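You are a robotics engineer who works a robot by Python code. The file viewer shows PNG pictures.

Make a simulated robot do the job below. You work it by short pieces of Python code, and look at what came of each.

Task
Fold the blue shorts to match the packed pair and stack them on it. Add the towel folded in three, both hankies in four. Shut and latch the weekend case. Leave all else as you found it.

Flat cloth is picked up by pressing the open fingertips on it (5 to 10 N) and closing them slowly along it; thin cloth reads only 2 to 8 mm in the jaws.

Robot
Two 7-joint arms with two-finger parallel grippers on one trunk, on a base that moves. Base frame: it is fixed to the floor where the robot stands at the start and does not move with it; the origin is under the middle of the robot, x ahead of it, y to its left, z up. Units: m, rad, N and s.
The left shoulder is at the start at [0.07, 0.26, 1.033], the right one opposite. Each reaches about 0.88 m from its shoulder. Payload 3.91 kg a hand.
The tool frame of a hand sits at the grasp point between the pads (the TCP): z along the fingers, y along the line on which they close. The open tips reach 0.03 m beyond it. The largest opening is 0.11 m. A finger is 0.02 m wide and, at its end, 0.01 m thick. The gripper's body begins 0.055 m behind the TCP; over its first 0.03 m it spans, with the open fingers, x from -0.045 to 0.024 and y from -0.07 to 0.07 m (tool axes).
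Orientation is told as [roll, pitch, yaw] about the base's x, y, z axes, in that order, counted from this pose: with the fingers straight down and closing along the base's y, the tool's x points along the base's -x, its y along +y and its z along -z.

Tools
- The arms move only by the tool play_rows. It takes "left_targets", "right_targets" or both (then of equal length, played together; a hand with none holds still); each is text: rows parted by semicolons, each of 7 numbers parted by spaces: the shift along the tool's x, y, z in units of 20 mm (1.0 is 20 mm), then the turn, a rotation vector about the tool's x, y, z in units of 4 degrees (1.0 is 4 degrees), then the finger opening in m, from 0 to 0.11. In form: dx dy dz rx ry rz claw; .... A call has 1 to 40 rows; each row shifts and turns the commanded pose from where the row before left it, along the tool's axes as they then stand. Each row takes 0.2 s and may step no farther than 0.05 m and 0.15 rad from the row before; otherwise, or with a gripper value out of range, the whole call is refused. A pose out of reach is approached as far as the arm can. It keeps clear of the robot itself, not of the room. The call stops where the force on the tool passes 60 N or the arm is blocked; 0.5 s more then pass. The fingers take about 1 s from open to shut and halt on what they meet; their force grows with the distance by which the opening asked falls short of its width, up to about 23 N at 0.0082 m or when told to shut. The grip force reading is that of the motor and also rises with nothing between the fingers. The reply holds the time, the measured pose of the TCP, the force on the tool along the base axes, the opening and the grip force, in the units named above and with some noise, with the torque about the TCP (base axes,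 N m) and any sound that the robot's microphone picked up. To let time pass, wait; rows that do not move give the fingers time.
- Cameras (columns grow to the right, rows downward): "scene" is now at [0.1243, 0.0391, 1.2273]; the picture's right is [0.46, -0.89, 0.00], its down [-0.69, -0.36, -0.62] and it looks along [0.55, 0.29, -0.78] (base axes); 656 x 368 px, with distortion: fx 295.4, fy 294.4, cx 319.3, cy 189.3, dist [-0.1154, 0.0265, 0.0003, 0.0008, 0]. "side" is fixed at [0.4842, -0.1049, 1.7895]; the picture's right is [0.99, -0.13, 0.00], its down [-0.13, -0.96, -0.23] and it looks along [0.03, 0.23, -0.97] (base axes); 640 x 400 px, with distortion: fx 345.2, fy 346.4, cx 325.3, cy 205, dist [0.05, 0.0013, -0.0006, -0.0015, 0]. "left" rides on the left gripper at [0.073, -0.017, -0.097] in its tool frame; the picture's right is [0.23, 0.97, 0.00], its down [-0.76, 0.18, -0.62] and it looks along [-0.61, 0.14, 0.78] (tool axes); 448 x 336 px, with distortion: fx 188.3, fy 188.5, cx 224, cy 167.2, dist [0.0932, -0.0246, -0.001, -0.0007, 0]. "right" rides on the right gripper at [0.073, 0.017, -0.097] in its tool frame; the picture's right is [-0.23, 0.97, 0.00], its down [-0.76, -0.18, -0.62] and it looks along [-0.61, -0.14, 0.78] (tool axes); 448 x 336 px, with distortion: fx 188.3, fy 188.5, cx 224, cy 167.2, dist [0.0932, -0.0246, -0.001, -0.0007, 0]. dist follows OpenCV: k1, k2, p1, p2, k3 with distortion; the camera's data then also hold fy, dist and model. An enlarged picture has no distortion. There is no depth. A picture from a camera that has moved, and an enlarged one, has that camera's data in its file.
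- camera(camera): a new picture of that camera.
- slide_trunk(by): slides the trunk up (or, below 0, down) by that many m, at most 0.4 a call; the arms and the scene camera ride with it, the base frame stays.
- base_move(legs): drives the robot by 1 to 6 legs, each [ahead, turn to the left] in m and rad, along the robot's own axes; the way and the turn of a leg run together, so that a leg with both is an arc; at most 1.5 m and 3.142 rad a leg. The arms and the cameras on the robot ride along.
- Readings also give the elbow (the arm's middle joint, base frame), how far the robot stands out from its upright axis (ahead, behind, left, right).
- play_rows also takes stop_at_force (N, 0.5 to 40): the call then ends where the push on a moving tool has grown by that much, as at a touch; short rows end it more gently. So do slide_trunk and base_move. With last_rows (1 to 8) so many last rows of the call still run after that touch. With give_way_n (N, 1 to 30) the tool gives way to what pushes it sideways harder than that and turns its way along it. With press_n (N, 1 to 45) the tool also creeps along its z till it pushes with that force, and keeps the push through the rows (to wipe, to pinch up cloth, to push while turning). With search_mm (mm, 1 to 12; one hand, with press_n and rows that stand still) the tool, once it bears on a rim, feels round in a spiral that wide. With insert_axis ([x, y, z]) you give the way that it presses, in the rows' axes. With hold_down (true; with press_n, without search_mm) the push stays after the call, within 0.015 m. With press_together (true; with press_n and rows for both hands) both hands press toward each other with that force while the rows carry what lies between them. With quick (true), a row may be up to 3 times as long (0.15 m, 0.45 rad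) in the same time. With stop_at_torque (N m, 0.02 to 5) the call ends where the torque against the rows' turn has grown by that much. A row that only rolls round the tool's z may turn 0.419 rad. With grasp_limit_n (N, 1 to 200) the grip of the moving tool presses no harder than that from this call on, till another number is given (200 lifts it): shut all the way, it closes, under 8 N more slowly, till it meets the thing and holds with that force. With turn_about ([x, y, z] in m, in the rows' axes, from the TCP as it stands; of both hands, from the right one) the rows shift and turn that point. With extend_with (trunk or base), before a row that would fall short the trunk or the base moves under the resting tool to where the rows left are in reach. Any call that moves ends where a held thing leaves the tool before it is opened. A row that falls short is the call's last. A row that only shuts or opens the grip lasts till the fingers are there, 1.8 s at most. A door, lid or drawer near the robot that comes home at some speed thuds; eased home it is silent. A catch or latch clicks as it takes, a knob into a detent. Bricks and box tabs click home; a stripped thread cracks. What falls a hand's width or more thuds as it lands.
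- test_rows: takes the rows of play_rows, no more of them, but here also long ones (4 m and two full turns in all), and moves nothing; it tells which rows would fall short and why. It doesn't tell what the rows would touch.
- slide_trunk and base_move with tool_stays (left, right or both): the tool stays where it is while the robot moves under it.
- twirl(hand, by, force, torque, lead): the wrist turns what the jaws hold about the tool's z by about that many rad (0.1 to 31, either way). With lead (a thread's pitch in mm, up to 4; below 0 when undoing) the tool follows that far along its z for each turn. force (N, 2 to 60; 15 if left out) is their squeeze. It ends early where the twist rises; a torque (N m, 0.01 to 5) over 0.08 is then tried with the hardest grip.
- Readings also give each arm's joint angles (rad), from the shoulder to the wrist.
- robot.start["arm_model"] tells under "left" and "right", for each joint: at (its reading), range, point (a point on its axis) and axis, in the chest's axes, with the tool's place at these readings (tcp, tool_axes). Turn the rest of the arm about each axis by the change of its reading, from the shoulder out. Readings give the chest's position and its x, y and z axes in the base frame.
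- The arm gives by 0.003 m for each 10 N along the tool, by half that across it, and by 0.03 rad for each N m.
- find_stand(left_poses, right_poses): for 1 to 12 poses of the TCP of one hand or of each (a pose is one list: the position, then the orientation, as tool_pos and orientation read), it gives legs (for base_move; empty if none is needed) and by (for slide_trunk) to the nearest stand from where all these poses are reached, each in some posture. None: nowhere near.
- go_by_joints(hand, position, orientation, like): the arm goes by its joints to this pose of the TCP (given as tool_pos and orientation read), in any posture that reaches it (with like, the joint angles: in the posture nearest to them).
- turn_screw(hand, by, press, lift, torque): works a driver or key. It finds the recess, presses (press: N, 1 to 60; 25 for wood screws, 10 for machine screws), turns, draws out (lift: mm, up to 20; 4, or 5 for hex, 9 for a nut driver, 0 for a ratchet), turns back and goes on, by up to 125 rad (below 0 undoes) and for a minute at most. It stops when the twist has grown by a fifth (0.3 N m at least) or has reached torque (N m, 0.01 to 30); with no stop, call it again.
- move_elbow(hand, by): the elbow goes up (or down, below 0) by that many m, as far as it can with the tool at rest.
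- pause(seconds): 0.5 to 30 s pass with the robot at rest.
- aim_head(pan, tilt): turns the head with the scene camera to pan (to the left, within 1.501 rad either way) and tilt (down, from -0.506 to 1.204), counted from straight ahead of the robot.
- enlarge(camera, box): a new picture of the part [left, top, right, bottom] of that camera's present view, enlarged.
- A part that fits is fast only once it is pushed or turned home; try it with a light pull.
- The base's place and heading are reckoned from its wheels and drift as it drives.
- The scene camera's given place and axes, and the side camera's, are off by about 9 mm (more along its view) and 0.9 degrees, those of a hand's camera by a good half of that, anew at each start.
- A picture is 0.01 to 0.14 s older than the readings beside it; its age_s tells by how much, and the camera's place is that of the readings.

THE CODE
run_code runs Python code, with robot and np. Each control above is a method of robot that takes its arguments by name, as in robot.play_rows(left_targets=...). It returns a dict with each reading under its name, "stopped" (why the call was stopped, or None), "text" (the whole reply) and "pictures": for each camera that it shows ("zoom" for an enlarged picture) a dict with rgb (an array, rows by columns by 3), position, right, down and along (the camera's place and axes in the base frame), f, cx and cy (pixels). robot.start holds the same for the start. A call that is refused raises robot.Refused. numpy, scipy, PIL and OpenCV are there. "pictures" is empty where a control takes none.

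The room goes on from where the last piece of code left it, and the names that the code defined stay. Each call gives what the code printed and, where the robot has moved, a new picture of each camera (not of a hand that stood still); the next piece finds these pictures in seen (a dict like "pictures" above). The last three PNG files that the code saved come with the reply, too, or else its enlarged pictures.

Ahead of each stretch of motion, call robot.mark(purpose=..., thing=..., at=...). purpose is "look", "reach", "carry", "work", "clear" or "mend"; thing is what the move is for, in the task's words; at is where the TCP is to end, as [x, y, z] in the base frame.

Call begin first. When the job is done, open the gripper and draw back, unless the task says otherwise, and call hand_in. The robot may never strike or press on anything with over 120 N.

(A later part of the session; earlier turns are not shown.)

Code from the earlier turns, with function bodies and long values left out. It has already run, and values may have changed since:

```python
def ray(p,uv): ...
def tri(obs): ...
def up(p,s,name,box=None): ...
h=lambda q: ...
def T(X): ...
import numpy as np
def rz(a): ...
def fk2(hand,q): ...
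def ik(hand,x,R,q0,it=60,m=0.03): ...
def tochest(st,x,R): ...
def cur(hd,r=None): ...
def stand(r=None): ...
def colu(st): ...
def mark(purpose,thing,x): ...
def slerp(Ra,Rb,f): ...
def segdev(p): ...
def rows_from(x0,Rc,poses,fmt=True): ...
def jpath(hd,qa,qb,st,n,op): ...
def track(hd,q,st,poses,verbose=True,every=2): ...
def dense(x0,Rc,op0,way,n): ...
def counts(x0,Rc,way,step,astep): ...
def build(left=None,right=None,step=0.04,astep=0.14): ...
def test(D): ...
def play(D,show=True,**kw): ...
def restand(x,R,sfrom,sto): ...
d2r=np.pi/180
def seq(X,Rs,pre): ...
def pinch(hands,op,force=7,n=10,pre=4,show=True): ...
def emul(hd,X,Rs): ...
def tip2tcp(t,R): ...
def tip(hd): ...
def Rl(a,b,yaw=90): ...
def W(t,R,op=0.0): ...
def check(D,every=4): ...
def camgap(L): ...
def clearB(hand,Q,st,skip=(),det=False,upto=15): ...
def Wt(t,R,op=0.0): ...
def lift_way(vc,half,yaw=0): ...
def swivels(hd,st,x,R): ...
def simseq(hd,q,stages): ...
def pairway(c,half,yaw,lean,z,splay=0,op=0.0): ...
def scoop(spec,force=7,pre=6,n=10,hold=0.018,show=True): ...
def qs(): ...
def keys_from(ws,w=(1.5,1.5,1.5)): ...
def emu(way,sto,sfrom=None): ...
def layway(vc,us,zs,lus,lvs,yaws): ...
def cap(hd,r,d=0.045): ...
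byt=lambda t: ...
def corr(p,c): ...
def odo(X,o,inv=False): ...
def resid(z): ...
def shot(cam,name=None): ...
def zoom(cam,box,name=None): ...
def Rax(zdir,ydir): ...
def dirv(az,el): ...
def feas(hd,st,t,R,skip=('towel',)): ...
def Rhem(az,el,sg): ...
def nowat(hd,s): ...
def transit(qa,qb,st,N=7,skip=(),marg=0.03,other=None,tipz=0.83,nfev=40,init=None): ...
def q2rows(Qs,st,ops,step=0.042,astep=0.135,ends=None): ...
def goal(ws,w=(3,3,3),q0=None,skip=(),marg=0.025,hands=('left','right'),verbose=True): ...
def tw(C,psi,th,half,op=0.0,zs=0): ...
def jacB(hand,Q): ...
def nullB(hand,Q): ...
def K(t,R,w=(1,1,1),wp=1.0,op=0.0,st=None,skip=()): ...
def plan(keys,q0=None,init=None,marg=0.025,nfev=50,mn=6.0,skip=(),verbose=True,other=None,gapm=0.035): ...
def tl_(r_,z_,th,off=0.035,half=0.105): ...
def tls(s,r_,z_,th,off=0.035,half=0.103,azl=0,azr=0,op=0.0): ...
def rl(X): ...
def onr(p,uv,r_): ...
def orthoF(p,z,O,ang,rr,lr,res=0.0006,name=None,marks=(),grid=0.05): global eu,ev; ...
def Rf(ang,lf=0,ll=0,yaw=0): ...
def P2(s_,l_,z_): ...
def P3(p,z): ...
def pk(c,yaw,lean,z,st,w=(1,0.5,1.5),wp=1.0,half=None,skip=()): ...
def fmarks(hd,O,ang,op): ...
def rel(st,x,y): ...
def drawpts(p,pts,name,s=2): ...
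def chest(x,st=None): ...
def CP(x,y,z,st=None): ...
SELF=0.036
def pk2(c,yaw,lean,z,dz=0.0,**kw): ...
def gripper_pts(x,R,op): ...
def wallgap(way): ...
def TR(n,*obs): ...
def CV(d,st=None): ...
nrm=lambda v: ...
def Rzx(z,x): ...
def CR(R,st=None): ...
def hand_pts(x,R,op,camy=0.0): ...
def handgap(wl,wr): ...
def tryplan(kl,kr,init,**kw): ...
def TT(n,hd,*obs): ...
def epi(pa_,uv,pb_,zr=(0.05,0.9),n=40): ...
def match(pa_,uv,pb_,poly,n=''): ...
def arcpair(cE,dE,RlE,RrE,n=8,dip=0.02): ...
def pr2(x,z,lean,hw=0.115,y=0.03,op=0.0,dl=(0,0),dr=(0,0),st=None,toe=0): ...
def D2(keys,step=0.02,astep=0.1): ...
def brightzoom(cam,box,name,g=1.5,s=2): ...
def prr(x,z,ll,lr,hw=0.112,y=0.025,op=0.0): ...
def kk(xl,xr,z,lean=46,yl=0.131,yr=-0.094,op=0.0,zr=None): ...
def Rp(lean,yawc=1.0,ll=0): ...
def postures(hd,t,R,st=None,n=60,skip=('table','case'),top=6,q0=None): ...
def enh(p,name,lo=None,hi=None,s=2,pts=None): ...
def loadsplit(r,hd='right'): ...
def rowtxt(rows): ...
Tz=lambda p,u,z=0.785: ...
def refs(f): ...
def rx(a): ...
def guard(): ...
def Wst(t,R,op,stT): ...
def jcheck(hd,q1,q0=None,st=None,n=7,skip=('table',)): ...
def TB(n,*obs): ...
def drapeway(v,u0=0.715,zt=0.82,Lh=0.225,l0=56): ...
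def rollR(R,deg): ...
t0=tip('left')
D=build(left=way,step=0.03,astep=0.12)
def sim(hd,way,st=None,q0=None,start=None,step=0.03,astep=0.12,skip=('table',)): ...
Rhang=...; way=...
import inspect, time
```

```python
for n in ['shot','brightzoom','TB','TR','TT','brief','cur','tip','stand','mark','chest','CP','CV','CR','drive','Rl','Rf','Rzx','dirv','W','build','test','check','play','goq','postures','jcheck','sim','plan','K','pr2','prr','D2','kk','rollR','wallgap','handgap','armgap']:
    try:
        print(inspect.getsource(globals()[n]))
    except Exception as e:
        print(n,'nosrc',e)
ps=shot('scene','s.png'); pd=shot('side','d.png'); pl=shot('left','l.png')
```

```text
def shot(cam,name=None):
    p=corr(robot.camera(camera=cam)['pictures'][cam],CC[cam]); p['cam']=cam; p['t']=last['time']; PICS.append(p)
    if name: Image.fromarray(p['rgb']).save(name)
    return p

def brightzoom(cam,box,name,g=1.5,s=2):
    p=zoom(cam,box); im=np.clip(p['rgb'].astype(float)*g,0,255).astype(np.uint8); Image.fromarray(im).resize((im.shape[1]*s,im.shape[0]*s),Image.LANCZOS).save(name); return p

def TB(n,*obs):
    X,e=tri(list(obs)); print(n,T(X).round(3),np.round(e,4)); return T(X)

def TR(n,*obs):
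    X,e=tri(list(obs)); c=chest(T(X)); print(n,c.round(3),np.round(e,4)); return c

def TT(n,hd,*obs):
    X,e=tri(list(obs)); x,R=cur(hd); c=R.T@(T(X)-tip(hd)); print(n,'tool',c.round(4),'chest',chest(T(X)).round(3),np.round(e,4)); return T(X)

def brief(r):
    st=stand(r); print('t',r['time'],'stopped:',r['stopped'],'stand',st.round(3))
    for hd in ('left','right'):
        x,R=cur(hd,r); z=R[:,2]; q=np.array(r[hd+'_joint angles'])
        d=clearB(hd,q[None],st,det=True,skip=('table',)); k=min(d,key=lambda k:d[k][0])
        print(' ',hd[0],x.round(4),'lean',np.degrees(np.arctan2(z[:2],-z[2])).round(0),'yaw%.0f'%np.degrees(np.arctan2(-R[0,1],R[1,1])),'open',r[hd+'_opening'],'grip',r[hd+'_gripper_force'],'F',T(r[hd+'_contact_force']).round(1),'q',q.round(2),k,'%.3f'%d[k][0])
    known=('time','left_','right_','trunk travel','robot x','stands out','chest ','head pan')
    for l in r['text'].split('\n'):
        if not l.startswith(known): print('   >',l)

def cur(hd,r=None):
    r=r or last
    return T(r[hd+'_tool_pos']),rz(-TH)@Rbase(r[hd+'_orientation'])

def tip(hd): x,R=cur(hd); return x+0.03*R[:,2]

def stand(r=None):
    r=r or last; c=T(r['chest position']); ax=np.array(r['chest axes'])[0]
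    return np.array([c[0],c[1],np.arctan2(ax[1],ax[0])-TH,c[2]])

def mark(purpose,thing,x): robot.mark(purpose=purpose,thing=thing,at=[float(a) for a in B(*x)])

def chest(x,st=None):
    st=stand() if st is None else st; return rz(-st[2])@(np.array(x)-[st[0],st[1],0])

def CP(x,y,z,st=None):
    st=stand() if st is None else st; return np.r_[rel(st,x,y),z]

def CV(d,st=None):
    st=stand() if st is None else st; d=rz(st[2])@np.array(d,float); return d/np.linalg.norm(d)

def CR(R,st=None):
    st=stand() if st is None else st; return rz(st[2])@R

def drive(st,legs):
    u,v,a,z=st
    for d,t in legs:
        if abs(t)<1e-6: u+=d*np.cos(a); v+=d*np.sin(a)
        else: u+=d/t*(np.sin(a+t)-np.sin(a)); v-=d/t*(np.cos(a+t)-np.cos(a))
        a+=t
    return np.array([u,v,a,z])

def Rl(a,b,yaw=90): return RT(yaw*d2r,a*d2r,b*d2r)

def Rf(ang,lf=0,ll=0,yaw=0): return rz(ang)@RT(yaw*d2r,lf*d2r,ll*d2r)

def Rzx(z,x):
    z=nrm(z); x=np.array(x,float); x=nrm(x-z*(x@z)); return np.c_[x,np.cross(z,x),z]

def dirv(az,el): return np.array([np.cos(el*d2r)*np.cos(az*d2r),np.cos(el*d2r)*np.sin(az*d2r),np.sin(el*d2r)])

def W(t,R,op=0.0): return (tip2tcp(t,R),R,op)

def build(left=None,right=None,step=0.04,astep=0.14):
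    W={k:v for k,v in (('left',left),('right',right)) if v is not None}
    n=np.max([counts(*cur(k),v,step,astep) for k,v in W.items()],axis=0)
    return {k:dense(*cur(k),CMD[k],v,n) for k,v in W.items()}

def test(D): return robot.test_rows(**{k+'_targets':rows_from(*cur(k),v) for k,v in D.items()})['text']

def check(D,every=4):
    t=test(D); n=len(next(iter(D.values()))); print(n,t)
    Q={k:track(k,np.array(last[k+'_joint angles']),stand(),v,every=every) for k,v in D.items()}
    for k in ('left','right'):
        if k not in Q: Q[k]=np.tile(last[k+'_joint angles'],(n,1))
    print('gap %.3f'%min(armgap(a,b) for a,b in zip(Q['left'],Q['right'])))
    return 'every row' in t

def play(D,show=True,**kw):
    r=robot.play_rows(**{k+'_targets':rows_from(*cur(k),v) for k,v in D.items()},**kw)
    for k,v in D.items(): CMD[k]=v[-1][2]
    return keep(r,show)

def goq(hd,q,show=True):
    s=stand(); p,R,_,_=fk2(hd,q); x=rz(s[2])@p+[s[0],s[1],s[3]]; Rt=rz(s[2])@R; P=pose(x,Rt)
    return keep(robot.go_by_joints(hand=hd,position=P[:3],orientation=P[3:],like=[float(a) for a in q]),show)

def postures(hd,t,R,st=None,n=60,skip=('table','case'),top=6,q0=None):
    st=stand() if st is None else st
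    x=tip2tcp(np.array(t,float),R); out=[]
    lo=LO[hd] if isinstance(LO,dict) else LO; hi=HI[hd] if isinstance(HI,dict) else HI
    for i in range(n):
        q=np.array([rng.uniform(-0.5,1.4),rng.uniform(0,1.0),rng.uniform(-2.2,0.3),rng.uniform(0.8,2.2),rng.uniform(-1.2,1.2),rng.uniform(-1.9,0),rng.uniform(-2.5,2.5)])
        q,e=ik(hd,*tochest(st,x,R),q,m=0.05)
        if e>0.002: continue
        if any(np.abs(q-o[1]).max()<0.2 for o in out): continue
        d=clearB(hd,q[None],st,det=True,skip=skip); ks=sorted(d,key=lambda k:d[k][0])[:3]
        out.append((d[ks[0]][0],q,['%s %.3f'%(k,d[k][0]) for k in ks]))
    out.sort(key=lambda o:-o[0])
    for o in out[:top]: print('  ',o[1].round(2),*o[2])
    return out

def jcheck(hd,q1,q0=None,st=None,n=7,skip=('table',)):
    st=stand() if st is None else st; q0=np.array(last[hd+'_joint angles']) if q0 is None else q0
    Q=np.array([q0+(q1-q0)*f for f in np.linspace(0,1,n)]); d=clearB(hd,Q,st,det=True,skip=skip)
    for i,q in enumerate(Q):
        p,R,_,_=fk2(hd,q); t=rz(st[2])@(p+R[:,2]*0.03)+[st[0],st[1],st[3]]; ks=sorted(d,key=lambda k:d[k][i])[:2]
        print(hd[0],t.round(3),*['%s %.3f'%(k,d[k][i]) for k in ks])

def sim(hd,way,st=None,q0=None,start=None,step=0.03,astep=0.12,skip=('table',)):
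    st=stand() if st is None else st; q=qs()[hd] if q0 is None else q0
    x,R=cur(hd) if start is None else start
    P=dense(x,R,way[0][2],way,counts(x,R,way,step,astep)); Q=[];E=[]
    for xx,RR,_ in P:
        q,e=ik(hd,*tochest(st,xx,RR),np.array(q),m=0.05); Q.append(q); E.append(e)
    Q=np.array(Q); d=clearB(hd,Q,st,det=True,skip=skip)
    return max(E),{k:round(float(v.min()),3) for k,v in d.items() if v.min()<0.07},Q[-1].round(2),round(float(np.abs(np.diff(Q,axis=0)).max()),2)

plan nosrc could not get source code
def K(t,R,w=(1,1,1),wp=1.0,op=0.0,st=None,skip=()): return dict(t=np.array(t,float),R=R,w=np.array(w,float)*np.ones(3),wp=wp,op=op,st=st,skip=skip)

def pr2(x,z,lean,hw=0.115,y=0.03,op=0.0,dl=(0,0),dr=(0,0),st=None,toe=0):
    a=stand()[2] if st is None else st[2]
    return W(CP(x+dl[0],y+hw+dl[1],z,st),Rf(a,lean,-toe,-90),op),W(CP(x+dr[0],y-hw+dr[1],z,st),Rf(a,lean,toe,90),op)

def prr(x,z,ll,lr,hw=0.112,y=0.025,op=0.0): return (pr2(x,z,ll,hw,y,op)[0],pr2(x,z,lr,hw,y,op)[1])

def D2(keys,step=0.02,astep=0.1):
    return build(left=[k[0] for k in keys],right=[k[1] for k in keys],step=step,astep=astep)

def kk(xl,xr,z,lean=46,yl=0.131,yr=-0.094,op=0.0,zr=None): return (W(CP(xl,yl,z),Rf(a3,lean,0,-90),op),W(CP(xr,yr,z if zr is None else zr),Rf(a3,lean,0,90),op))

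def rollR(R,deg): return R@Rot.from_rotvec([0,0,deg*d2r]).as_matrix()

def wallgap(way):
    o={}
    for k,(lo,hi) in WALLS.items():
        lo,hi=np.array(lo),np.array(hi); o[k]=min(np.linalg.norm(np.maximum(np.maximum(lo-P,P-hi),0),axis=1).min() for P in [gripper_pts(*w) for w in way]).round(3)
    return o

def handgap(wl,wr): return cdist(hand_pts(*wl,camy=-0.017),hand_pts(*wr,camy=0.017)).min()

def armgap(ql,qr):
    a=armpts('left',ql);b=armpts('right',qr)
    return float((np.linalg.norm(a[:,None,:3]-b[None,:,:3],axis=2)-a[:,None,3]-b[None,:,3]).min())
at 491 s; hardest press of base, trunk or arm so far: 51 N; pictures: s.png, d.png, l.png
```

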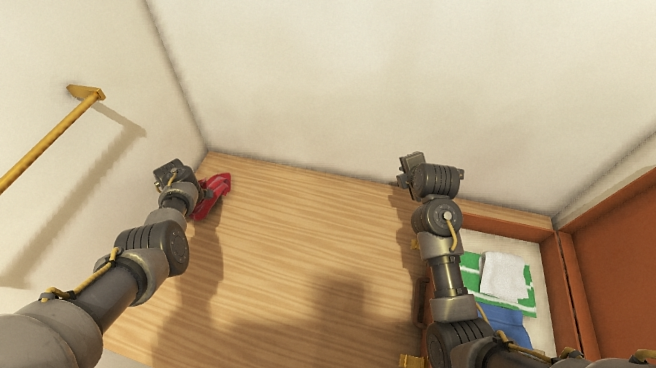

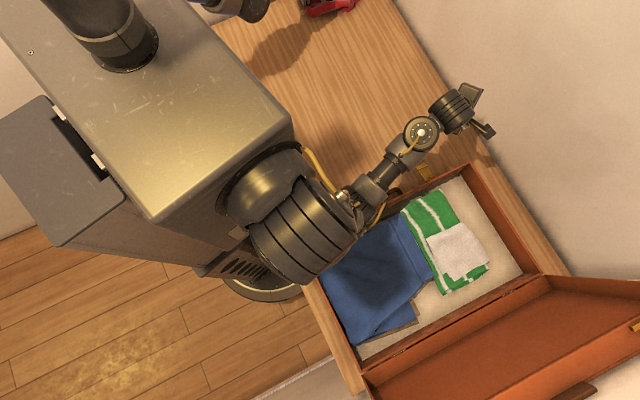

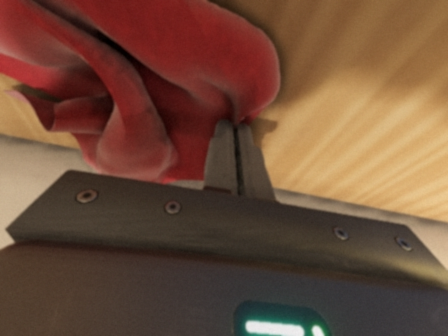

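```python
print(stand(), qs())
t0=tip('left'); print(t0)
for az,el,xd in [(-35,-28,[-.3,-1,-.3]),(-35,-28,[0.3,0.5,0.8]),(-20,-35,[1,0,1]),(-40,-20,[0,0,1])]:
    R=CR(Rzx(dirv(az,el),xd)); print(az,el,xd)
    postures('left',CP(.56,.07,1.16),R,top=4)
x,R=cur('left'); print(R.round(2))
print(SELF)
```

```text
[0.3016 0.0509 0.2491 1.3827] {'left': array([ 0.702,  0.08 ,  0.222,  0.585,  0.579, -1.087,  0.552]), 'right': array([ 0.246, -0.051, -0.079,  1.707,  0.18 , -1.189, -2.026])}
[0.7924 0.6229 0.7834]
-35 -28 [-0.3, -1, -0.3]
   [ 1.91  0.44 -2.5   2.24  0.23 -0.92 -2.89] wallL 0.100 cam 0.125 rail 0.128
   [ 1.78  0.57 -2.25  2.24  0.01 -0.92 -2.92] wallL 0.066 rail 0.094 cam 0.126
   [ 1.6   0.65 -1.98  2.24 -0.2  -0.92 -2.95] wallL 0.045 rail 0.053 cam 0.126
   [ 0.41 -0.18 -0.43  2.23  1.38 -1.71  0.03] cam 0.010 self 0.018 rail 0.222
-35 -28 [0.3, 0.5, 0.8]
   [ 0.76  0.48 -0.67  2.23 -1.17 -0.95 -0.71] cam 0.069 rail 0.070 wallL 0.108
   [ 0.66  0.35 -0.45  2.23 -1.4  -0.97 -0.73] cam 0.068 rail 0.113 self 0.137
   [ 1.9   0.46 -2.48  2.24  0.22 -0.92 -0.5 ] cam 0.068 wallL 0.097 rail 0.125
   [ 1.77  0.57 -2.24  2.24  0.   -0.92 -0.54] wallL 0.064 cam 0.069 rail 0.091
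-20 -35 [1, 0, 1]
   [ 0.74  0.32 -1.13  2.24  1.01 -1.66 -2.95] cam 0.107 self 0.129 rail 0.135
   [ 0.51  0.17 -0.77  2.25  0.54 -1.64 -2.89] self 0.088 cam 0.107 rail 0.176
   [ 2.07  0.11 -2.4   2.24 -0.67 -0.97  0.23] cam 0.067 self 0.138 wallL 0.222
   [ 1.94  0.23 -2.19  2.24 -0.9  -0.98  0.2 ] cam 0.066 self 0.156 wallL 0.179
-40 -20 [0, 0, 1]
   [ 0.49  0.44 -0.45  2.21 -0.89 -0.81 -1.94] cam 0.107 rail 0.115 wallL 0.135
   [ 0.41  0.2  -0.14  2.2  -1.24 -0.84 -1.98] self 0.095 cam 0.108 rail 0.135
   [ 0.58  0.56 -0.65  2.21 -0.7  -0.8  -1.91] rail 0.082 wallL 0.096 cam 0.107
   [ 1.75  0.55 -2.51  2.21  0.64 -0.8  -1.69] wallL 0.068 rail 0.069 cam 0.101
[[ 0.   -1.    0.03]
 [-0.98  0.    0.21]
 [-0.21 -0.03 -0.98]]
0.036
at 491 s; hardest press of base, trunk or arm so far: 51 N; pictures: none, as the robot has not moved
```

```python
t0=tip('left'); x0,R0l=cur('left')
res=[]
for nm,Rend in [('camR',CR(Rzx(dirv(-25,-35),[0,-1,0]))),('camup',CR(Rzx(dirv(-40,-20),[0,0,1]))),('camdown',CR(Rzx(dirv(-35,-20),[0,0,-1])))]:
    Rs=[slerp(R0l,Rend,f) for f in (0.08,0.4,0.75,1)]
    keys={'left':[K(t0+[0.003,-0.012,0.06],Rs[0],w=0.3),K([0.80,0.50,0.96],Rs[1],w=0.05,wp=0.1),K([0.82,0.38,1.08],Rs[2],w=0.05,wp=0.1),K(CP(.58,.09,1.16),Rend,w=0.15,wp=0.6)]}
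    print(nm)
    try:
        P=plan(keys,skip=('table',)); res.append(P)
    except Exception as e: print('err',e)
```

```text
camR
cost 7.146
l 0 [0.795 0.611 0.843] az 138 el -87 dev [-8.  8. -0.] q [ 0.77  0.11  0.18  0.66  0.69 -1.42  0.45] wallL 0.029 self0.119 cam0.042 gap0.449
l 1 [0.817 0.506 0.945] az-144 el -71 dev [-41.   5. -25.] q [ 1.04  0.04 -0.11  0.38  0.99 -1.86  0.76] wallL 0.086 self0.133 cam0.029 gap0.401
l 2 [0.9   0.389 1.032] az-105 el -74 dev [-45. -15. -56.] q [ 1.19 -0.15 -0.09  0.37  1.28 -1.87  1.2 ] wallB 0.044 self0.125 cam0.052 gap0.329
l 3 [0.868 0.279 1.149] az-134 el -40 dev [-72.  52.  17.] q [ 1.37 -0.18  0.54  0.19  0.05 -2.2   0.77] wallB 0.025 self0.134 cam0.013 gap0.281
camup
cost 7.152
l 0 [0.795 0.611 0.843] az 151 el -88 dev [-7.  5. -0.] q [ 0.78  0.11  0.21  0.65  0.71 -1.42  0.48] wallL 0.025 self0.120 cam0.044 gap0.449
l 1 [0.817 0.506 0.945] az-124 el -68 dev [-30. -11. -13.] q [ 1.04  0.06  0.02  0.38  1.   -1.86  0.79] wallL 0.062 self0.137 cam0.031 gap0.424
l 2 [0.9   0.388 1.032] az -94 el -66 dev [-21. -39. -27.] q [ 1.2  -0.12  0.08  0.37  1.28 -1.87  1.24] wallB 0.047 self0.129 cam0.054 gap0.342
l 3 [0.868 0.279 1.149] az-123 el -28 dev [-90.   0.  46.] q [ 1.33 -0.13  0.79  0.19  0.06 -2.2   0.78] wallB 0.038 self0.139 cam0.014 gap0.296
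camdown
cost 7.187
l 0 [0.795 0.611 0.843] az 129 el -86 dev [-9. 13. -3.] q [ 0.75  0.12  0.15  0.69  0.67 -1.44  0.4 ] wallL 0.029 self0.117 cam0.040 gap0.449
l 1 [0.818 0.506 0.945] az-151 el -71 dev [-49.  33. -57.] q [ 1.04  0.04 -0.15  0.38  0.96 -1.86  0.76] wallL 0.094 self0.132 cam0.029 gap0.394
l 2 [0.9   0.388 1.032] az-109 el -74 dev [ -76.   31. -124.] q [ 1.19 -0.15 -0.09  0.37  1.22 -1.87  1.23] wallB 0.042 self0.125 cam0.053 gap0.330
l 3 [0.868 0.279 1.149] az-135 el -41 dev [-15. 104. -76.] q [ 1.37 -0.18  0.52  0.19  0.04 -2.2   0.76] wallB 0.024 self0.134 cam0.013 gap0.278
at 491 s; hardest press of base, trunk or arm so far: 51 N; pictures: none, as the robot has not moved
```

```python
st=stand()
def fkT(hd,q,st=None):
    st=stand() if st is None else st
    p,R,_,_=fk2(hd,q); Rt=rz(st[2])@R; return rz(st[2])@p+[st[0],st[1],st[3]]+0.03*Rt[:,2],Rt
def azel(R,st=None):
    st=stand() if st is None else st; Rc=rz(-st[2])@R; z=Rc[:,2]
    return 'az %.0f el %.0f x%s'%(np.degrees(np.arctan2(z[1],z[0])),np.degrees(np.arcsin(z[2])),Rc[:,0].round(2))
w1=[W(t0+[.003,-.012,.05],Rl(8,12,90)),W([.795,.57,.90],Rl(22,10,88))]
e,d,q1,j=sim('left',w1); print(e,d,q1,j)
for qe in ([0.49,0.44,-0.45,2.0,-0.89,-0.81,-1.0],[0.76,0.48,-0.67,2.1,-1.17,-0.95,-0.71],[0.7,0.45,-0.7,2.05,-0.6,-0.9,0.3],[0.75,0.45,-0.75,2.05,-0.3,-1.2,0.4],[0.8,0.45,-0.8,2.0,0.0,-1.2,0.5]):
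    qe=np.array(qe); t,R=fkT('left',qe); print(qe,chest(t).round(3),azel(R))
    jcheck('left',qe,q0=q1,n=5)
    way=w1+[W(*fkT('left',q1+(qe-q1)*f)) for f in (.2,.4,.6,.8,1)]
    print('  rows:',sim('left',way))
```

```text
6.632216119259636e-05 {'wallL': 0.043, 'self': 0.054, 'cam': 0.037} [ 0.42 -0.04  0.22  1.48  0.78 -1.41  0.27] 0.19
[ 0.49  0.44 -0.45  2.   -0.89 -0.81 -1.  ] [0.601 0.105 1.088] az -36 el -29 x[0.7  0.54 0.45]
l [0.797 0.57  0.901] cam 0.038 self 0.054
l [0.875 0.59  1.014] cam 0.043 wallL 0.060
l [0.929 0.524 1.106] cam 0.054 rail 0.086
l [0.928 0.407 1.134] cam 0.068 rail 0.114
l [0.858 0.301 1.088] cam 0.083 rail 0.116
  rows: (6.632216119259636e-05, {'wallL': 0.043, 'self': 0.054, 'cam': 0.037}, array([ 0.52,  0.49, -0.53,  2.  , -0.83, -0.8 , -0.97]), 0.19)
[ 0.76  0.48 -0.67  2.1  -1.17 -0.95 -0.71] [0.589 0.09  1.129] az -31 el -33 x[0.69 0.37 0.62]
l [0.797 0.57  0.901] cam 0.038 self 0.054
l [0.907 0.568 1.063] cam 0.041 rail 0.062
l [0.958 0.469 1.182] cam 0.048 rail 0.112
l [0.934 0.344 1.2  ] cam 0.058 rail 0.106
l [0.85  0.284 1.129] cam 0.069 rail 0.071
  rows: (6.632216119259636e-05, {'wallL': 0.043, 'rail': 0.06, 'self': 0.054, 'cam': 0.037}, array([ 0.67,  0.36, -0.46,  2.09, -1.35, -0.99, -0.76]), 0.19)
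[ 0.7   0.45 -0.7   2.05 -0.6  -0.9   0.3 ] [0.624 0.055 1.182] az -33 el -19 x[ 0.24  0.75 -0.61]
l [0.797 0.57  0.901] cam 0.038 self 0.054
l [0.895 0.578 1.047] cam 0.047 rail 0.064
l [0.954 0.499 1.169] cam 0.056 rail 0.086
l [0.954 0.372 1.219] cam 0.064 rail 0.125
l [0.893 0.258 1.182] cam 0.072 rail 0.095
  rows: (6.632216119259636e-05, {'wallL': 0.043, 'rail': 0.065, 'self': 0.054, 'cam': 0.037}, array([ 0.48,  0.04, -0.13,  2.03, -1.04, -1.  ,  0.02]), 0.19)
[ 0.75  0.45 -0.75  2.05 -0.3  -1.2   0.4 ] [0.663 0.114 1.214] az -14 el -18 x[-0.09  0.65 -0.75]
l [0.797 0.57  0.901] cam 0.038 self 0.054
l [0.887 0.573 1.042] cam 0.042 rail 0.060
l [0.939 0.513 1.158] cam 0.047 rail 0.074
l [0.948 0.417 1.219] cam 0.051 rail 0.123
l [0.916 0.325 1.214] cam 0.055 rail 0.089
  rows: (6.874620812835405e-05, {'wallL': 0.043, 'rail': 0.062, 'self': 0.054, 'cam': 0.037}, array([ 0.48,  0.06, -0.32,  2.05, -0.14, -1.23, -0.33]), 0.19)
[ 0.8   0.45 -0.8   2.    0.   -1.2   0.5 ] [0.691 0.135 1.249] az -9 el -14 x[-0.16  0.37 -0.92]
l [0.797 0.57  0.901] cam 0.038 self 0.054
l [0.887 0.577 1.043] cam 0.043 rail 0.058
l [0.941 0.526 1.164] cam 0.048 rail 0.068
l [0.956 0.441 1.237] cam 0.053 rail 0.118
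l [0.938 0.353 1.249] cam 0.058 rail 0.080
  rows: (6.632216119259636e-05, {'wallL': 0.043, 'rail': 0.06, 'self': 0.054, 'cam': 0.037}, array([ 0.56,  0.1 , -0.41,  2.  ,  0.17, -1.19, -0.18]), 0.19)
at 491 s; hardest press of base, trunk or arm so far: 51 N; pictures: none, as the robot has not moved
```

```python
Rend=CR(Rzx(dirv(-36,-27),[0.7,0.54,0.45]))
Ra=Rl(22,10,88)
wl=[W(t0+[.003,-.012,.05],Rl(8,12,90)),W([.80,.57,.90],Ra),W([.85,.51,1.02],slerp(Ra,Rend,.35)),W([.87,.40,1.12],slerp(Ra,Rend,.7)),W(CP(.58,.08,1.16),Rend)]
print(sim('left',wl))
qr0=qs()['right']; print(chest(tip('right')).round(3),azel(cur('right')[1]))
for qe in ([-0.03,0.33,0,1.92,-0.92,-0.2,-1.0],[0,0.46,-0.17,1.93,-0.72,-0.16,0.52],[0,0.4,-0.1,1.92,-0.8,-0.2,-2.4]):
    qe=np.array(qe); t,R=fkT('right',qe); print(qe,chest(t).round(3),azel(R))
    way=[W(*fkT('right',qr0+(qe-qr0)*f),0.03) for f in (.2,.4,.6,.8,1)]
    print('  rows:',sim('right',way),[chest(w[0]).round(2) for w in way])
```

```text
(0.007149718310811775, {'wallL': 0.043, 'rail': 0.007, 'self': 0.007, 'cam': 0.026}, array([ 0.43, -0.35, -0.18,  2.16,  1.28, -1.74,  2.53]), 0.35)
[ 0.642 -0.224  0.952] az 1 el -46 x[ 0.25 -0.95  0.21]
[-0.03  0.33  0.    1.92 -0.92 -0.2  -1.  ] [ 0.5   -0.139  1.002] az 50 el -15 x[ 0.75 -0.66 -0.1 ]
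  rows: (7.856815315039754e-05, {'self': 0.022}, array([ 0.01,  0.07,  0.33,  1.88, -1.3 , -0.31, -1.1 ]), 0.2) [array([ 0.63, -0.24,  0.99]), array([ 0.62, -0.23,  1.  ]), array([ 0.59, -0.21,  1.01]), array([ 0.54, -0.18,  1.01]), array([ 0.48, -0.16,  1.01])]
[ 0.    0.46 -0.17  1.93 -0.72 -0.16  0.52] [ 0.509 -0.14   1.01 ] az 50 el -14 x[-0.15 -0.19 -0.97]
  rows: (1.730442279867649e-05, {'self': -0.016}, array([ 0.06, -0.01,  0.44,  1.87, -1.42, -0.36,  0.34]), 0.19) [array([ 0.63, -0.24,  0.99]), array([ 0.62, -0.23,  1.01]), array([ 0.6 , -0.21,  1.02]), array([ 0.55, -0.19,  1.02]), array([ 0.49, -0.16,  1.02])]
[ 0.    0.4  -0.1   1.92 -0.8  -0.2  -2.4 ] [ 0.513 -0.141  1.007] az 49 el -15 x[0.34 0.04 0.94]
  rows: (8.608554292809563e-06, {'self': 0.039}, array([ 0.01,  0.47, -0.2 ,  1.93, -0.69, -0.18, -2.37]), 0.07) [array([ 0.63, -0.24,  0.99]), array([ 0.62, -0.23,  1.01]), array([ 0.6 , -0.21,  1.02]), array([ 0.55, -0.19,  1.02]), array([ 0.49, -0.16,  1.02])]
at 491 s; hardest press of base, trunk or arm so far: 51 N; pictures: none, as the robot has not moved
```

```python
qe=np.array([0.62,0.45,-0.52,1.98,-0.95,-0.85,-0.85]); t,R=fkT('left',qe); print(chest(t).round(3),azel(R))
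mid=[fkT('left',q1+(qe-q1)*f) for f in (.2,.4,.6,.8,1)]
# shrink the bulge a little
way=w1+[W(t_+np.array([-0.012,-0.008,-0.005])*np.sin(np.pi*f),R_) for (t_,R_),f in zip(mid,(.2,.4,.6,.8,1))]
print(sim('left',way),wallgap(way))
D=build(left=way,step=0.03,astep=0.12)
ok=check(D)
```

```text
[0.62  0.102 1.116] az -33 el -30 x[0.69 0.56 0.46]
(6.632216119259636e-05, {'wallL': 0.043, 'self': 0.054, 'cam': 0.037}, array([ 0.61,  0.44, -0.5 ,  1.98, -0.97, -0.85, -0.86]), 0.19) {'caseL': np.float64(0.486), 'caseF': np.float64(0.489), 'caseR': np.float64(0.786), 'caseN': np.float64(0.618), 'lidrim': np.float64(0.759)}
40 every row is in reach
l 0 [0.791 0.611 0.838] e0.000 [ 0.63  0.05  0.22  0.82  0.68 -1.19  0.45] elb [0.54 0.41 1.09] wallL 0.043 cam 0.057
l 4 [0.784 0.565 0.927] e0.000 [ 0.42 -0.04  0.22  1.48  0.78 -1.41  0.27] elb [0.48 0.36 1.05] cam 0.037 self 0.054
l 8 [0.821 0.57  0.983] e0.000 [ 0.42  0.03  0.08  1.56  0.65 -1.36  0.13] elb [0.48 0.38 1.05] cam 0.038 self 0.065
l 12 [0.855 0.568 1.037] e0.000 [ 0.44  0.06  0.03  1.63  0.46 -1.29 -0.04] elb [0.48 0.39 1.05] cam 0.041 wallL 0.071
l 16 [0.882 0.544 1.087] e0.000 [ 0.45  0.12 -0.07  1.7   0.29 -1.23 -0.19] elb [0.48 0.41 1.06] cam 0.045 rail 0.082
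l 20 [0.901 0.51  1.127] e0.000 [ 0.46  0.16 -0.12  1.76  0.08 -1.16 -0.34] elb [0.48 0.42 1.06] cam 0.050 rail 0.082
l 24 [0.913 0.466 1.157] e0.000 [ 0.48  0.2  -0.18  1.82 -0.14 -1.11 -0.47] elb [0.48 0.44 1.07] cam 0.055 self 0.100
l 28 [0.91  0.418 1.167] e0.000 [ 0.49  0.26 -0.24  1.87 -0.38 -1.04 -0.58] elb [0.48 0.46 1.07] cam 0.061 self 0.111
l 32 [0.902 0.37  1.17 ] e0.000 [ 0.54  0.31 -0.33  1.91 -0.61 -0.99 -0.67] elb [0.48 0.48 1.09] cam 0.066 rail 0.118
l 36 [0.874 0.336 1.147] e0.000 [ 0.57  0.4  -0.41  1.95 -0.82 -0.9  -0.77] elb [0.48 0.5  1.1 ] cam 0.074 rail 0.107
l 39 [0.853 0.311 1.131] e0.000 [ 0.61  0.44 -0.5   1.98 -0.97 -0.85 -0.86] elb [0.48 0.52 1.11] cam 0.078 rail 0.099
gap 0.275
at 491 s; hardest press of base, trunk or arm so far: 51 N; pictures: scene, side
```

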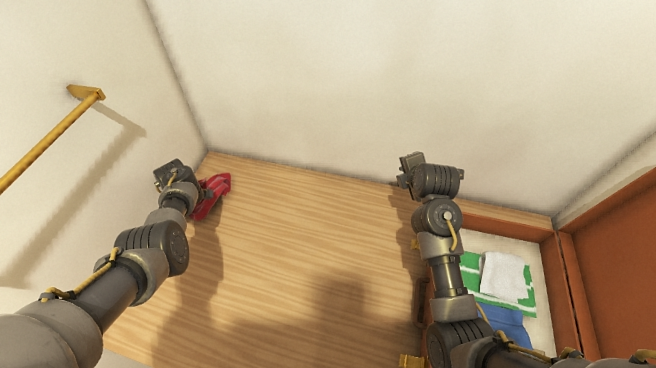

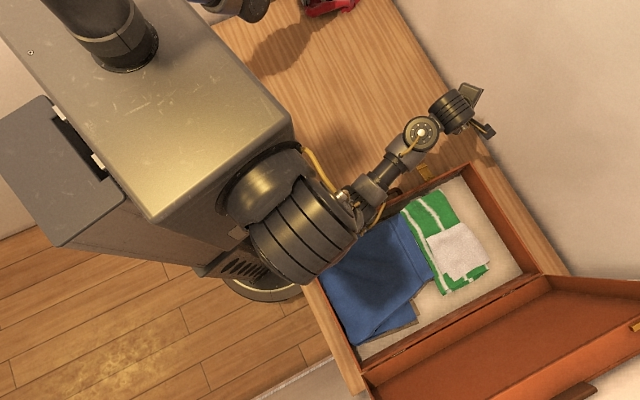

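```python
way=w1+[W(t_+np.array([-0.012,-0.008,-0.005])*np.sin(np.pi*f)+np.array(dd),R_) for (t_,R_),f,dd in zip(mid,(.2,.4,.6,.8,1),([0,0,0],[0,0,0],[0,0,0.003],[0,-0.01,0.015],[-0.01,-0.025,0.04]))]
print(sim('left',way))
D=build(left=way,step=0.035,astep=0.135); print(len(D['left']),test(D))
mark('carry','red hanky',way[-1][0])
r=play(D)
```

```text
(6.632216119259636e-05, {'wallL': 0.043, 'self': 0.054, 'cam': 0.037}, array([ 0.71,  0.37, -0.48,  2.06, -1.26, -0.93, -0.56]), 0.19)
35 every row is in reach
t 498.5 stopped: None stand [0.302 0.052 0.249 1.383]
  l [0.8431 0.2872 1.1681] lean [ 58. -30.] yaw-160 open 0.0019 grip 22.9 F [-0.3 -0.4 -0.8] q [ 0.73  0.39 -0.51  2.06 -1.24 -0.92 -0.55] cam 0.068
  r [ 0.9594 -0.0132  0.9733] lean [43. 14.] yaw130 open 0.0182 grip 0.2 F [ 0.6  0.3 -0.4] q [ 0.25 -0.05 -0.08  1.71  0.18 -1.19 -2.03] self 0.035
   > left joints allow a turn about the tool's z of: [2.618, -3.665]
   > hardest press of base, trunk or arm so far: 51 N
at 499 s; hardest press of base, trunk or arm so far: 51 N; pictures: scene, left, side
```

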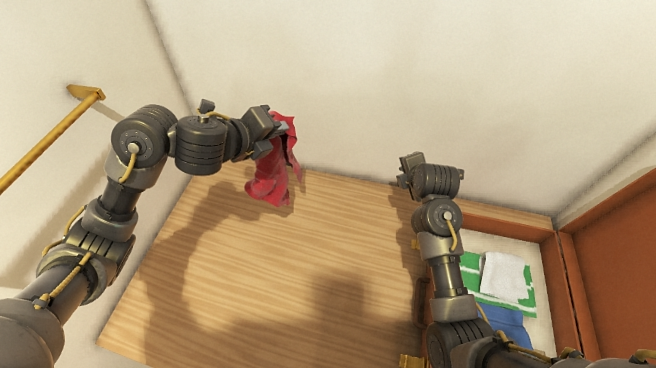

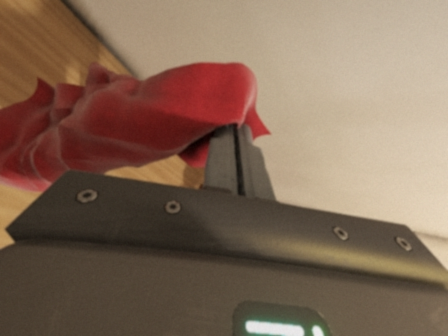

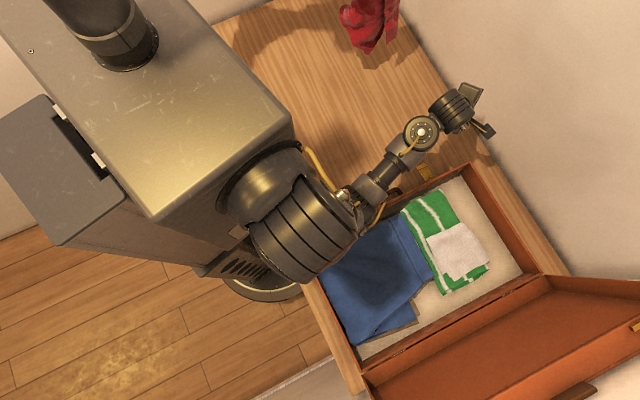

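```python
time.sleep(1.5)
zs=brightzoom('scene',[205,90,355,220],'zs.png',g=1.25)
zd=brightzoom('side',[300,0,440,90],'zd.png',g=1.5)
pr_=shot('right','r.png'); pl=shot('left')
print(zs['rgb'].shape,zd['rgb'].shape,chest(tip('left')))
```

```text
(373, 656, 3) (397, 640, 3) [0.6036 0.0804 1.1529]
at 502 s; hardest press of base, trunk or arm so far: 51 N; pictures: zs.png, zd.png, r.png
```

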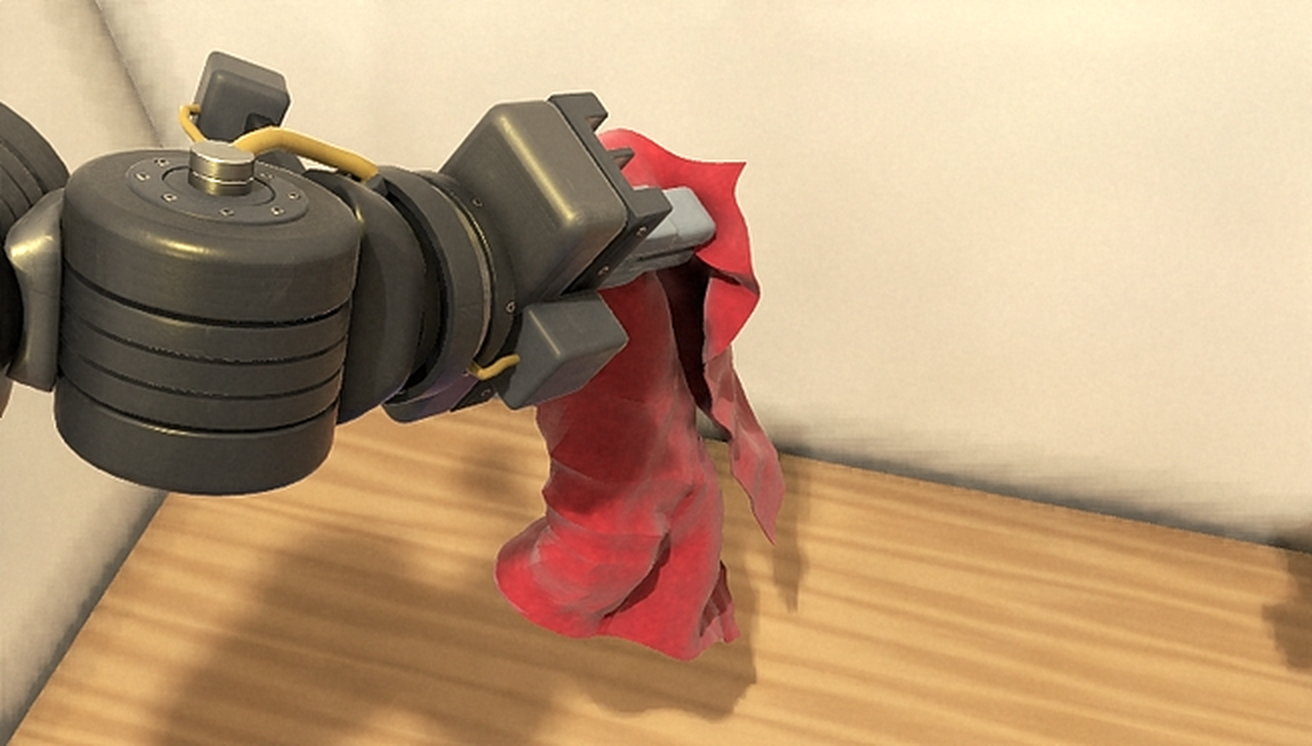

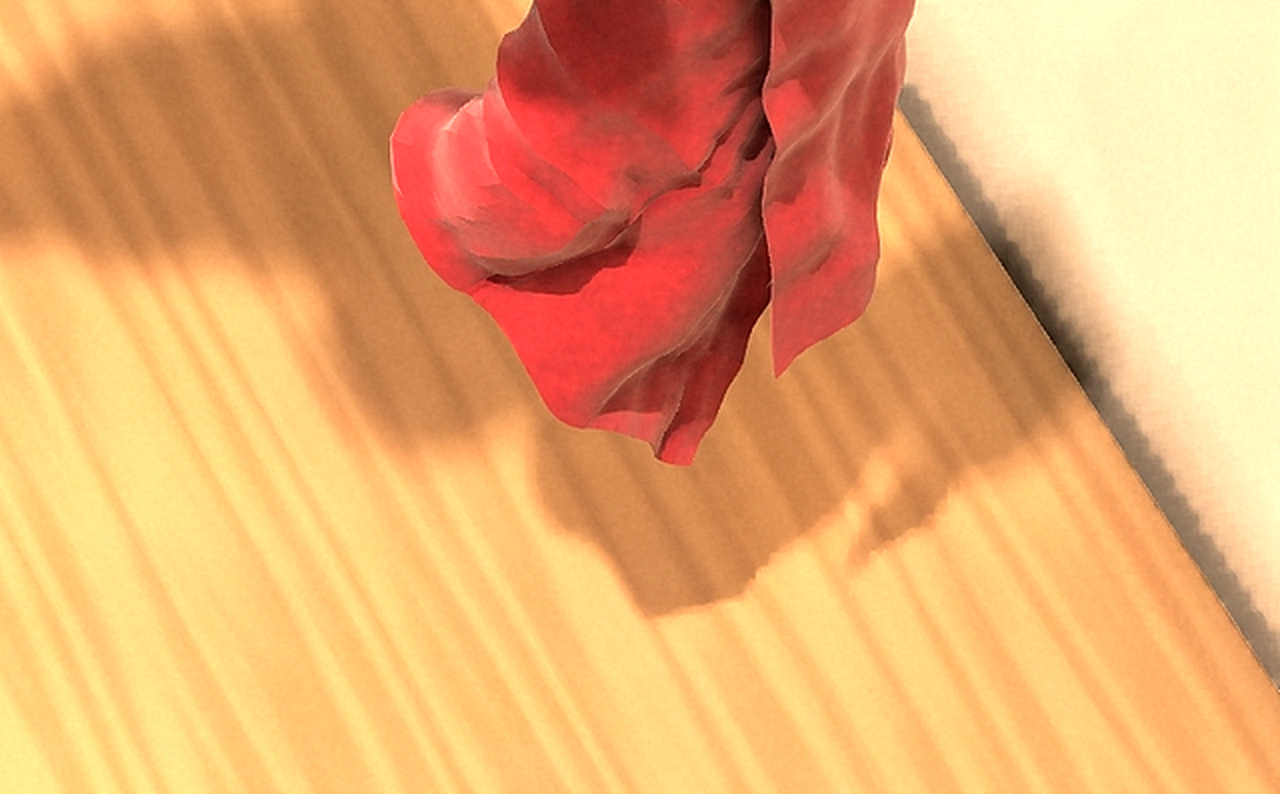

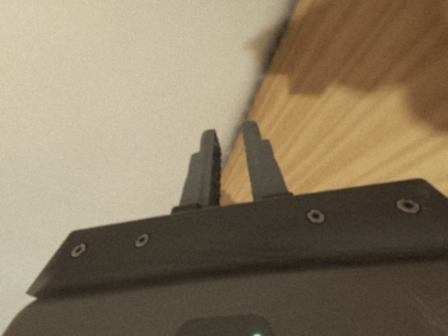

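```python
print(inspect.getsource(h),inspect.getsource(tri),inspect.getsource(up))
zs2=brightzoom('scene',[265,105,325,185],'zs2.png',g=1.25)
zl=brightzoom('left',[150,40,310,180],'zl.png',g=1.6)
zl2=brightzoom('left',[0,40,200,200],'zl2.png',g=1.6)
K2c=TR('K2',(zs,h((773,545))),(zd,h((779,378))))
K1c=TR('K1',(zs,h((745,163))),(pl,(271,133)))
Kb=TR('bot',(zs,h((737,640))),(zd,h((690,465))))
```

```text
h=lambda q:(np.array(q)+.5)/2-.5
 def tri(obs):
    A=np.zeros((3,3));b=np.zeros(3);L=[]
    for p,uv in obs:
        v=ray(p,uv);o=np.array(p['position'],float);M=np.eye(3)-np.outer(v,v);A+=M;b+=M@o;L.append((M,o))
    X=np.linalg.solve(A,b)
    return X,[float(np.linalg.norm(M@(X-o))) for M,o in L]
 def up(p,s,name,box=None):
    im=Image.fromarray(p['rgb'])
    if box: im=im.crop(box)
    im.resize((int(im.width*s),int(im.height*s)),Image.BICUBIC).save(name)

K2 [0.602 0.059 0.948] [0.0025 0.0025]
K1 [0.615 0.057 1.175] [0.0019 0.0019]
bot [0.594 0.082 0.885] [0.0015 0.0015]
at 502 s; hardest press of base, trunk or arm so far: 51 N; pictures: zs2.png, zl.png, zl2.png
```

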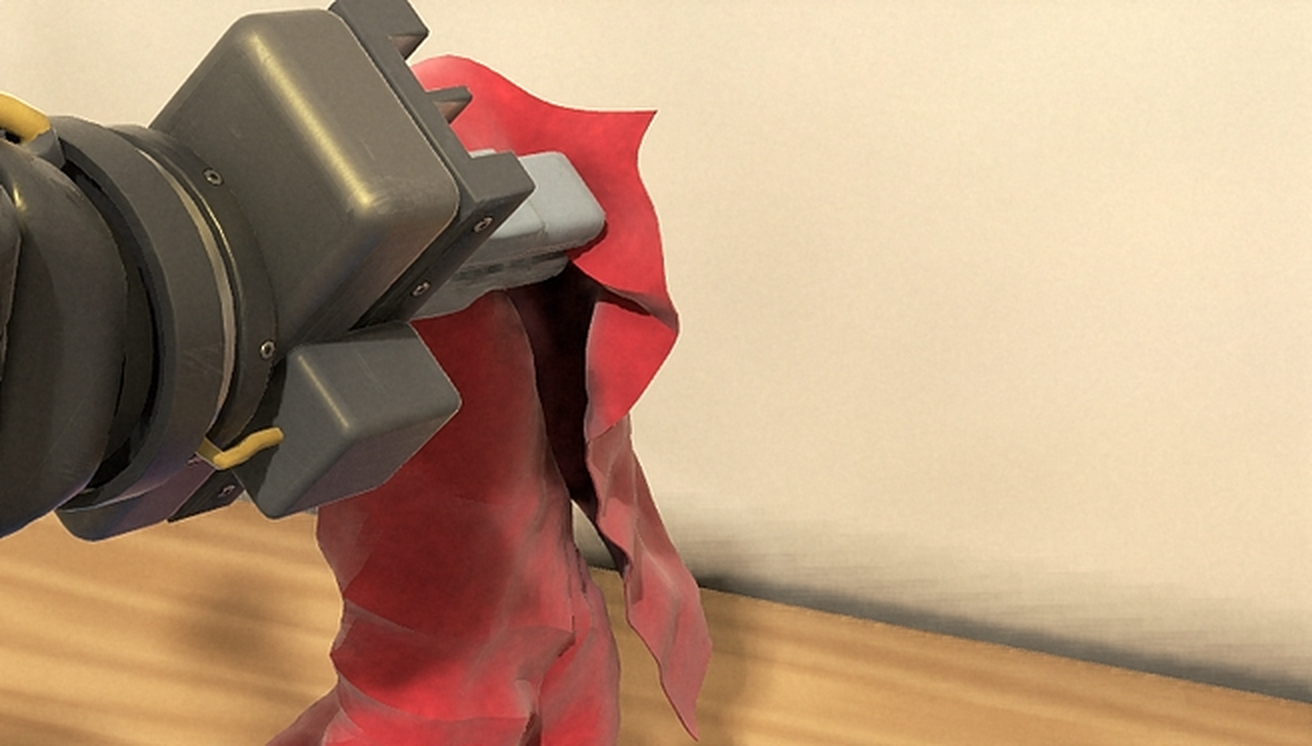

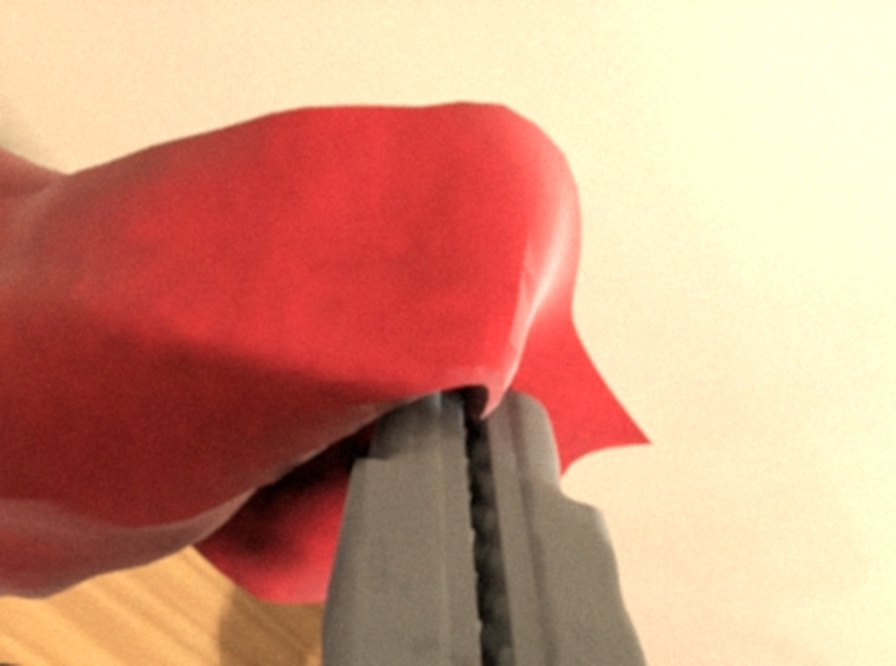

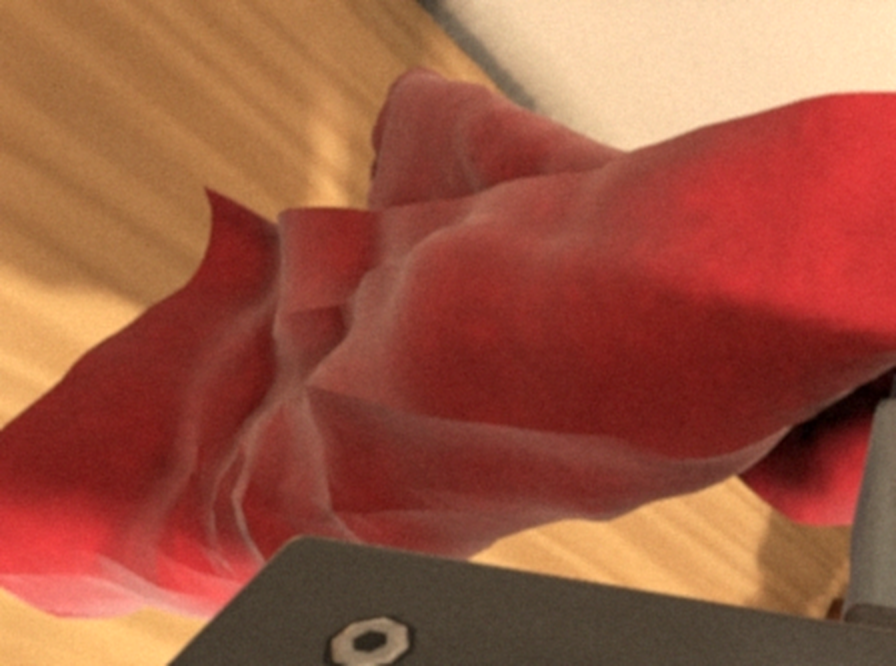

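```python
K1t=TT('K1','left',(zs2,h((657,111))),(zl,h((652,442))))
def curvematch(pa,pts_a,pb,poly_b,hd=None):
    poly=np.array(poly_b,float); S=np.concatenate([np.linspace(poly[i],poly[i+1],30) for i in range(len(poly)-1)])
    out=[]
    for a in pts_a:
        best=min(((tri([(pa,h(a)),(pb,h(s))]),s) for s in S),key=lambda o:o[0][1][0])
        X=T(best[0][0]); out.append(X)
        msg='chest %s'%chest(X).round(3)
        if hd: msg+=' tool %s'%(cur(hd)[1].T@(X-tip(hd))).round(4)
        print(a,best[1].round(0),msg,'err %.4f'%best[0][1][0])
    return np.array(out)
E3=curvematch(zl,[(612,380),(573,318)],zs2,[(657,111),(600,111),(560,106),(520,88),(480,65),(450,55)],'left')
E2=curvematch(zl,[(600,450),(562,472)],zs2,[(657,111),(640,145),(638,165),(655,205),(662,250),(668,290),(678,325)],'left')
```

```text
K1 tool [0.004  0.0338 0.0083] chest [0.615 0.056 1.175] [0.0017 0.0017]
(612, 380) [521.  89.] chest [0.612 0.086 1.182] tool [ 0.022   0.0182 -0.0108] err 0.0000
(573, 318) [519.  87.] chest [0.621 0.088 1.175] tool [ 0.0261  0.0124 -0.0021] err 0.0000
(600, 450) [648. 130.] chest [0.613 0.059 1.169] tool [0.0016 0.0272 0.0092] err 0.0000
(562, 472) [638. 162.] chest [0.608 0.061 1.164] tool [-0.0028  0.0217  0.0071] err 0.0000
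at 502 s; hardest press of base, trunk or arm so far: 51 N; pictures: none, as the robot has not moved
```

```python
xL,RL=cur('left'); tL=tip('left')
def onplane(p,uv,P0,n):
    v=T(ray(p,uv)); o=T(p['position']); return o+v*((P0-o)@n)/(v@n)
for uv in [(652,442),(612,380),(573,318),(600,450),(562,472)]:
    X=onplane(zl,h(uv),K1t,RL[:,2]); print(uv,(RL.T@(X-tL)).round(4))
for a in (15,30,40):
    zR=-RL[:,1]*np.cos(a*d2r)+RL[:,0]*np.sin(a*d2r); xR=RL[:,0]*np.cos(a*d2r)+RL[:,1]*np.sin(a*d2r)
    RR=Rzx(zR,xR); tg=K1t+zR*0.018
    print(a,azel(RR),'gap',handgap(W(tL,RL,0.002),W(tg,RR,0.02)).round(3))
    o=postures('right',tg-zR*0.07,RR,top=3)
    qe=min(o,key=lambda k:np.abs(k[1]-qr0).sum())[1]
    way=[W(*fkT('right',qr0+(qe-qr0)*f),0.03) for f in (.2,.4,.6,.8,1)]
    print('  rows:',qe.round(2),sim('right',way+[W(tg,RR,0.02)]),[chest(w[0]).round(2) for w in way])
```

```text
(652, 442) [0.0054 0.0348 0.0083]
(612, 380) [0.0143 0.0244 0.0083]
(573, 318) [0.0225 0.0151 0.0083]
(600, 450) [0.002  0.0269 0.0083]
(562, 472) [-0.0034  0.0221  0.0083]
15 az 82 el -37 x[0.69 0.37 0.62] gap 0.01
   [ 1.47  0.46 -1.37  1.54 -0.84  0.22 -1.18] wallB 0.069 cam 0.118 self 0.188
   [ 1.99  0.3  -2.45  1.6   0.2   0.35 -0.66] wallB 0.069 cam 0.123 self 0.164
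   [ 1.3   0.39 -1.01  1.49 -1.14  0.09 -1.33] wallB 0.069 cam 0.116 self 0.178
  rows: [ 1.16  0.27 -0.67  1.42 -1.42 -0.09 -1.45] (0.00014379479091275246, {'wallB': 0.032, 'self': 0.032}, array([ 1.13,  0.16, -0.75,  1.29, -1.3 , -0.16, -1.54]), 0.24) [array([ 0.7 , -0.15,  1.08]), array([ 0.72, -0.07,  1.17]), array([ 0.7 , -0.  ,  1.22]), array([0.65, 0.02, 1.23]), array([ 0.61, -0.01,  1.22])]
30 az 72 el -24 x[0.64 0.15 0.76] gap 0.006
   [ 0.91  0.34 -0.56  1.69 -1.19 -0.21 -1.47] wallB 0.098 cam 0.112 self 0.154
   [ 1.87  0.43 -2.39  1.78  0.29  0.03 -0.84] wallB 0.098 cam 0.116 self 0.183
   [ 1.21  0.56 -1.18  1.76 -0.67 -0.03 -1.26] wallB 0.098 cam 0.114 lid 0.174
  rows: [ 0.91  0.34 -0.56  1.69 -1.19 -0.21 -1.47] (1.9766449607919787e-05, {'wallB': 0.05, 'self': 0.033}, array([ 0.84,  0.08, -0.39,  1.48, -1.27, -0.41, -1.72]), 0.15) [array([ 0.68, -0.18,  1.07]), array([ 0.7 , -0.11,  1.16]), array([ 0.68, -0.05,  1.21]), array([ 0.64, -0.01,  1.22]), array([ 0.59, -0.01,  1.21])]
40 az 66 el -16 x[ 0.58 -0.    0.82] gap 0.004
   [ 1.26  0.64 -1.5   1.86 -0.21 -0.12 -1.26] cam 0.113 wallB 0.118 lid 0.151
   [ 1.04  0.59 -1.13  1.85 -0.48 -0.15 -1.37] cam 0.112 wallB 0.118 lid 0.153
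   [ 0.92  0.53 -0.92  1.84 -0.65 -0.18 -1.44] cam 0.112 wallB 0.118 lid 0.167
  rows: [ 0.65  0.07 -0.1   1.76 -1.4  -0.44 -1.71] (1.4596518242382399e-05, {'wallB': 0.061, 'self': 0.028}, array([ 0.67, -0.06, -0.15,  1.55, -1.25, -0.53, -1.93]), 0.14) [array([ 0.67, -0.19,  1.05]), array([ 0.68, -0.13,  1.11]), array([ 0.67, -0.08,  1.16]), array([ 0.63, -0.04,  1.19]), array([ 0.58, -0.02,  1.2 ])]
at 502 s; hardest press of base, trunk or arm so far: 51 N; pictures: none, as the robot has not moved
```

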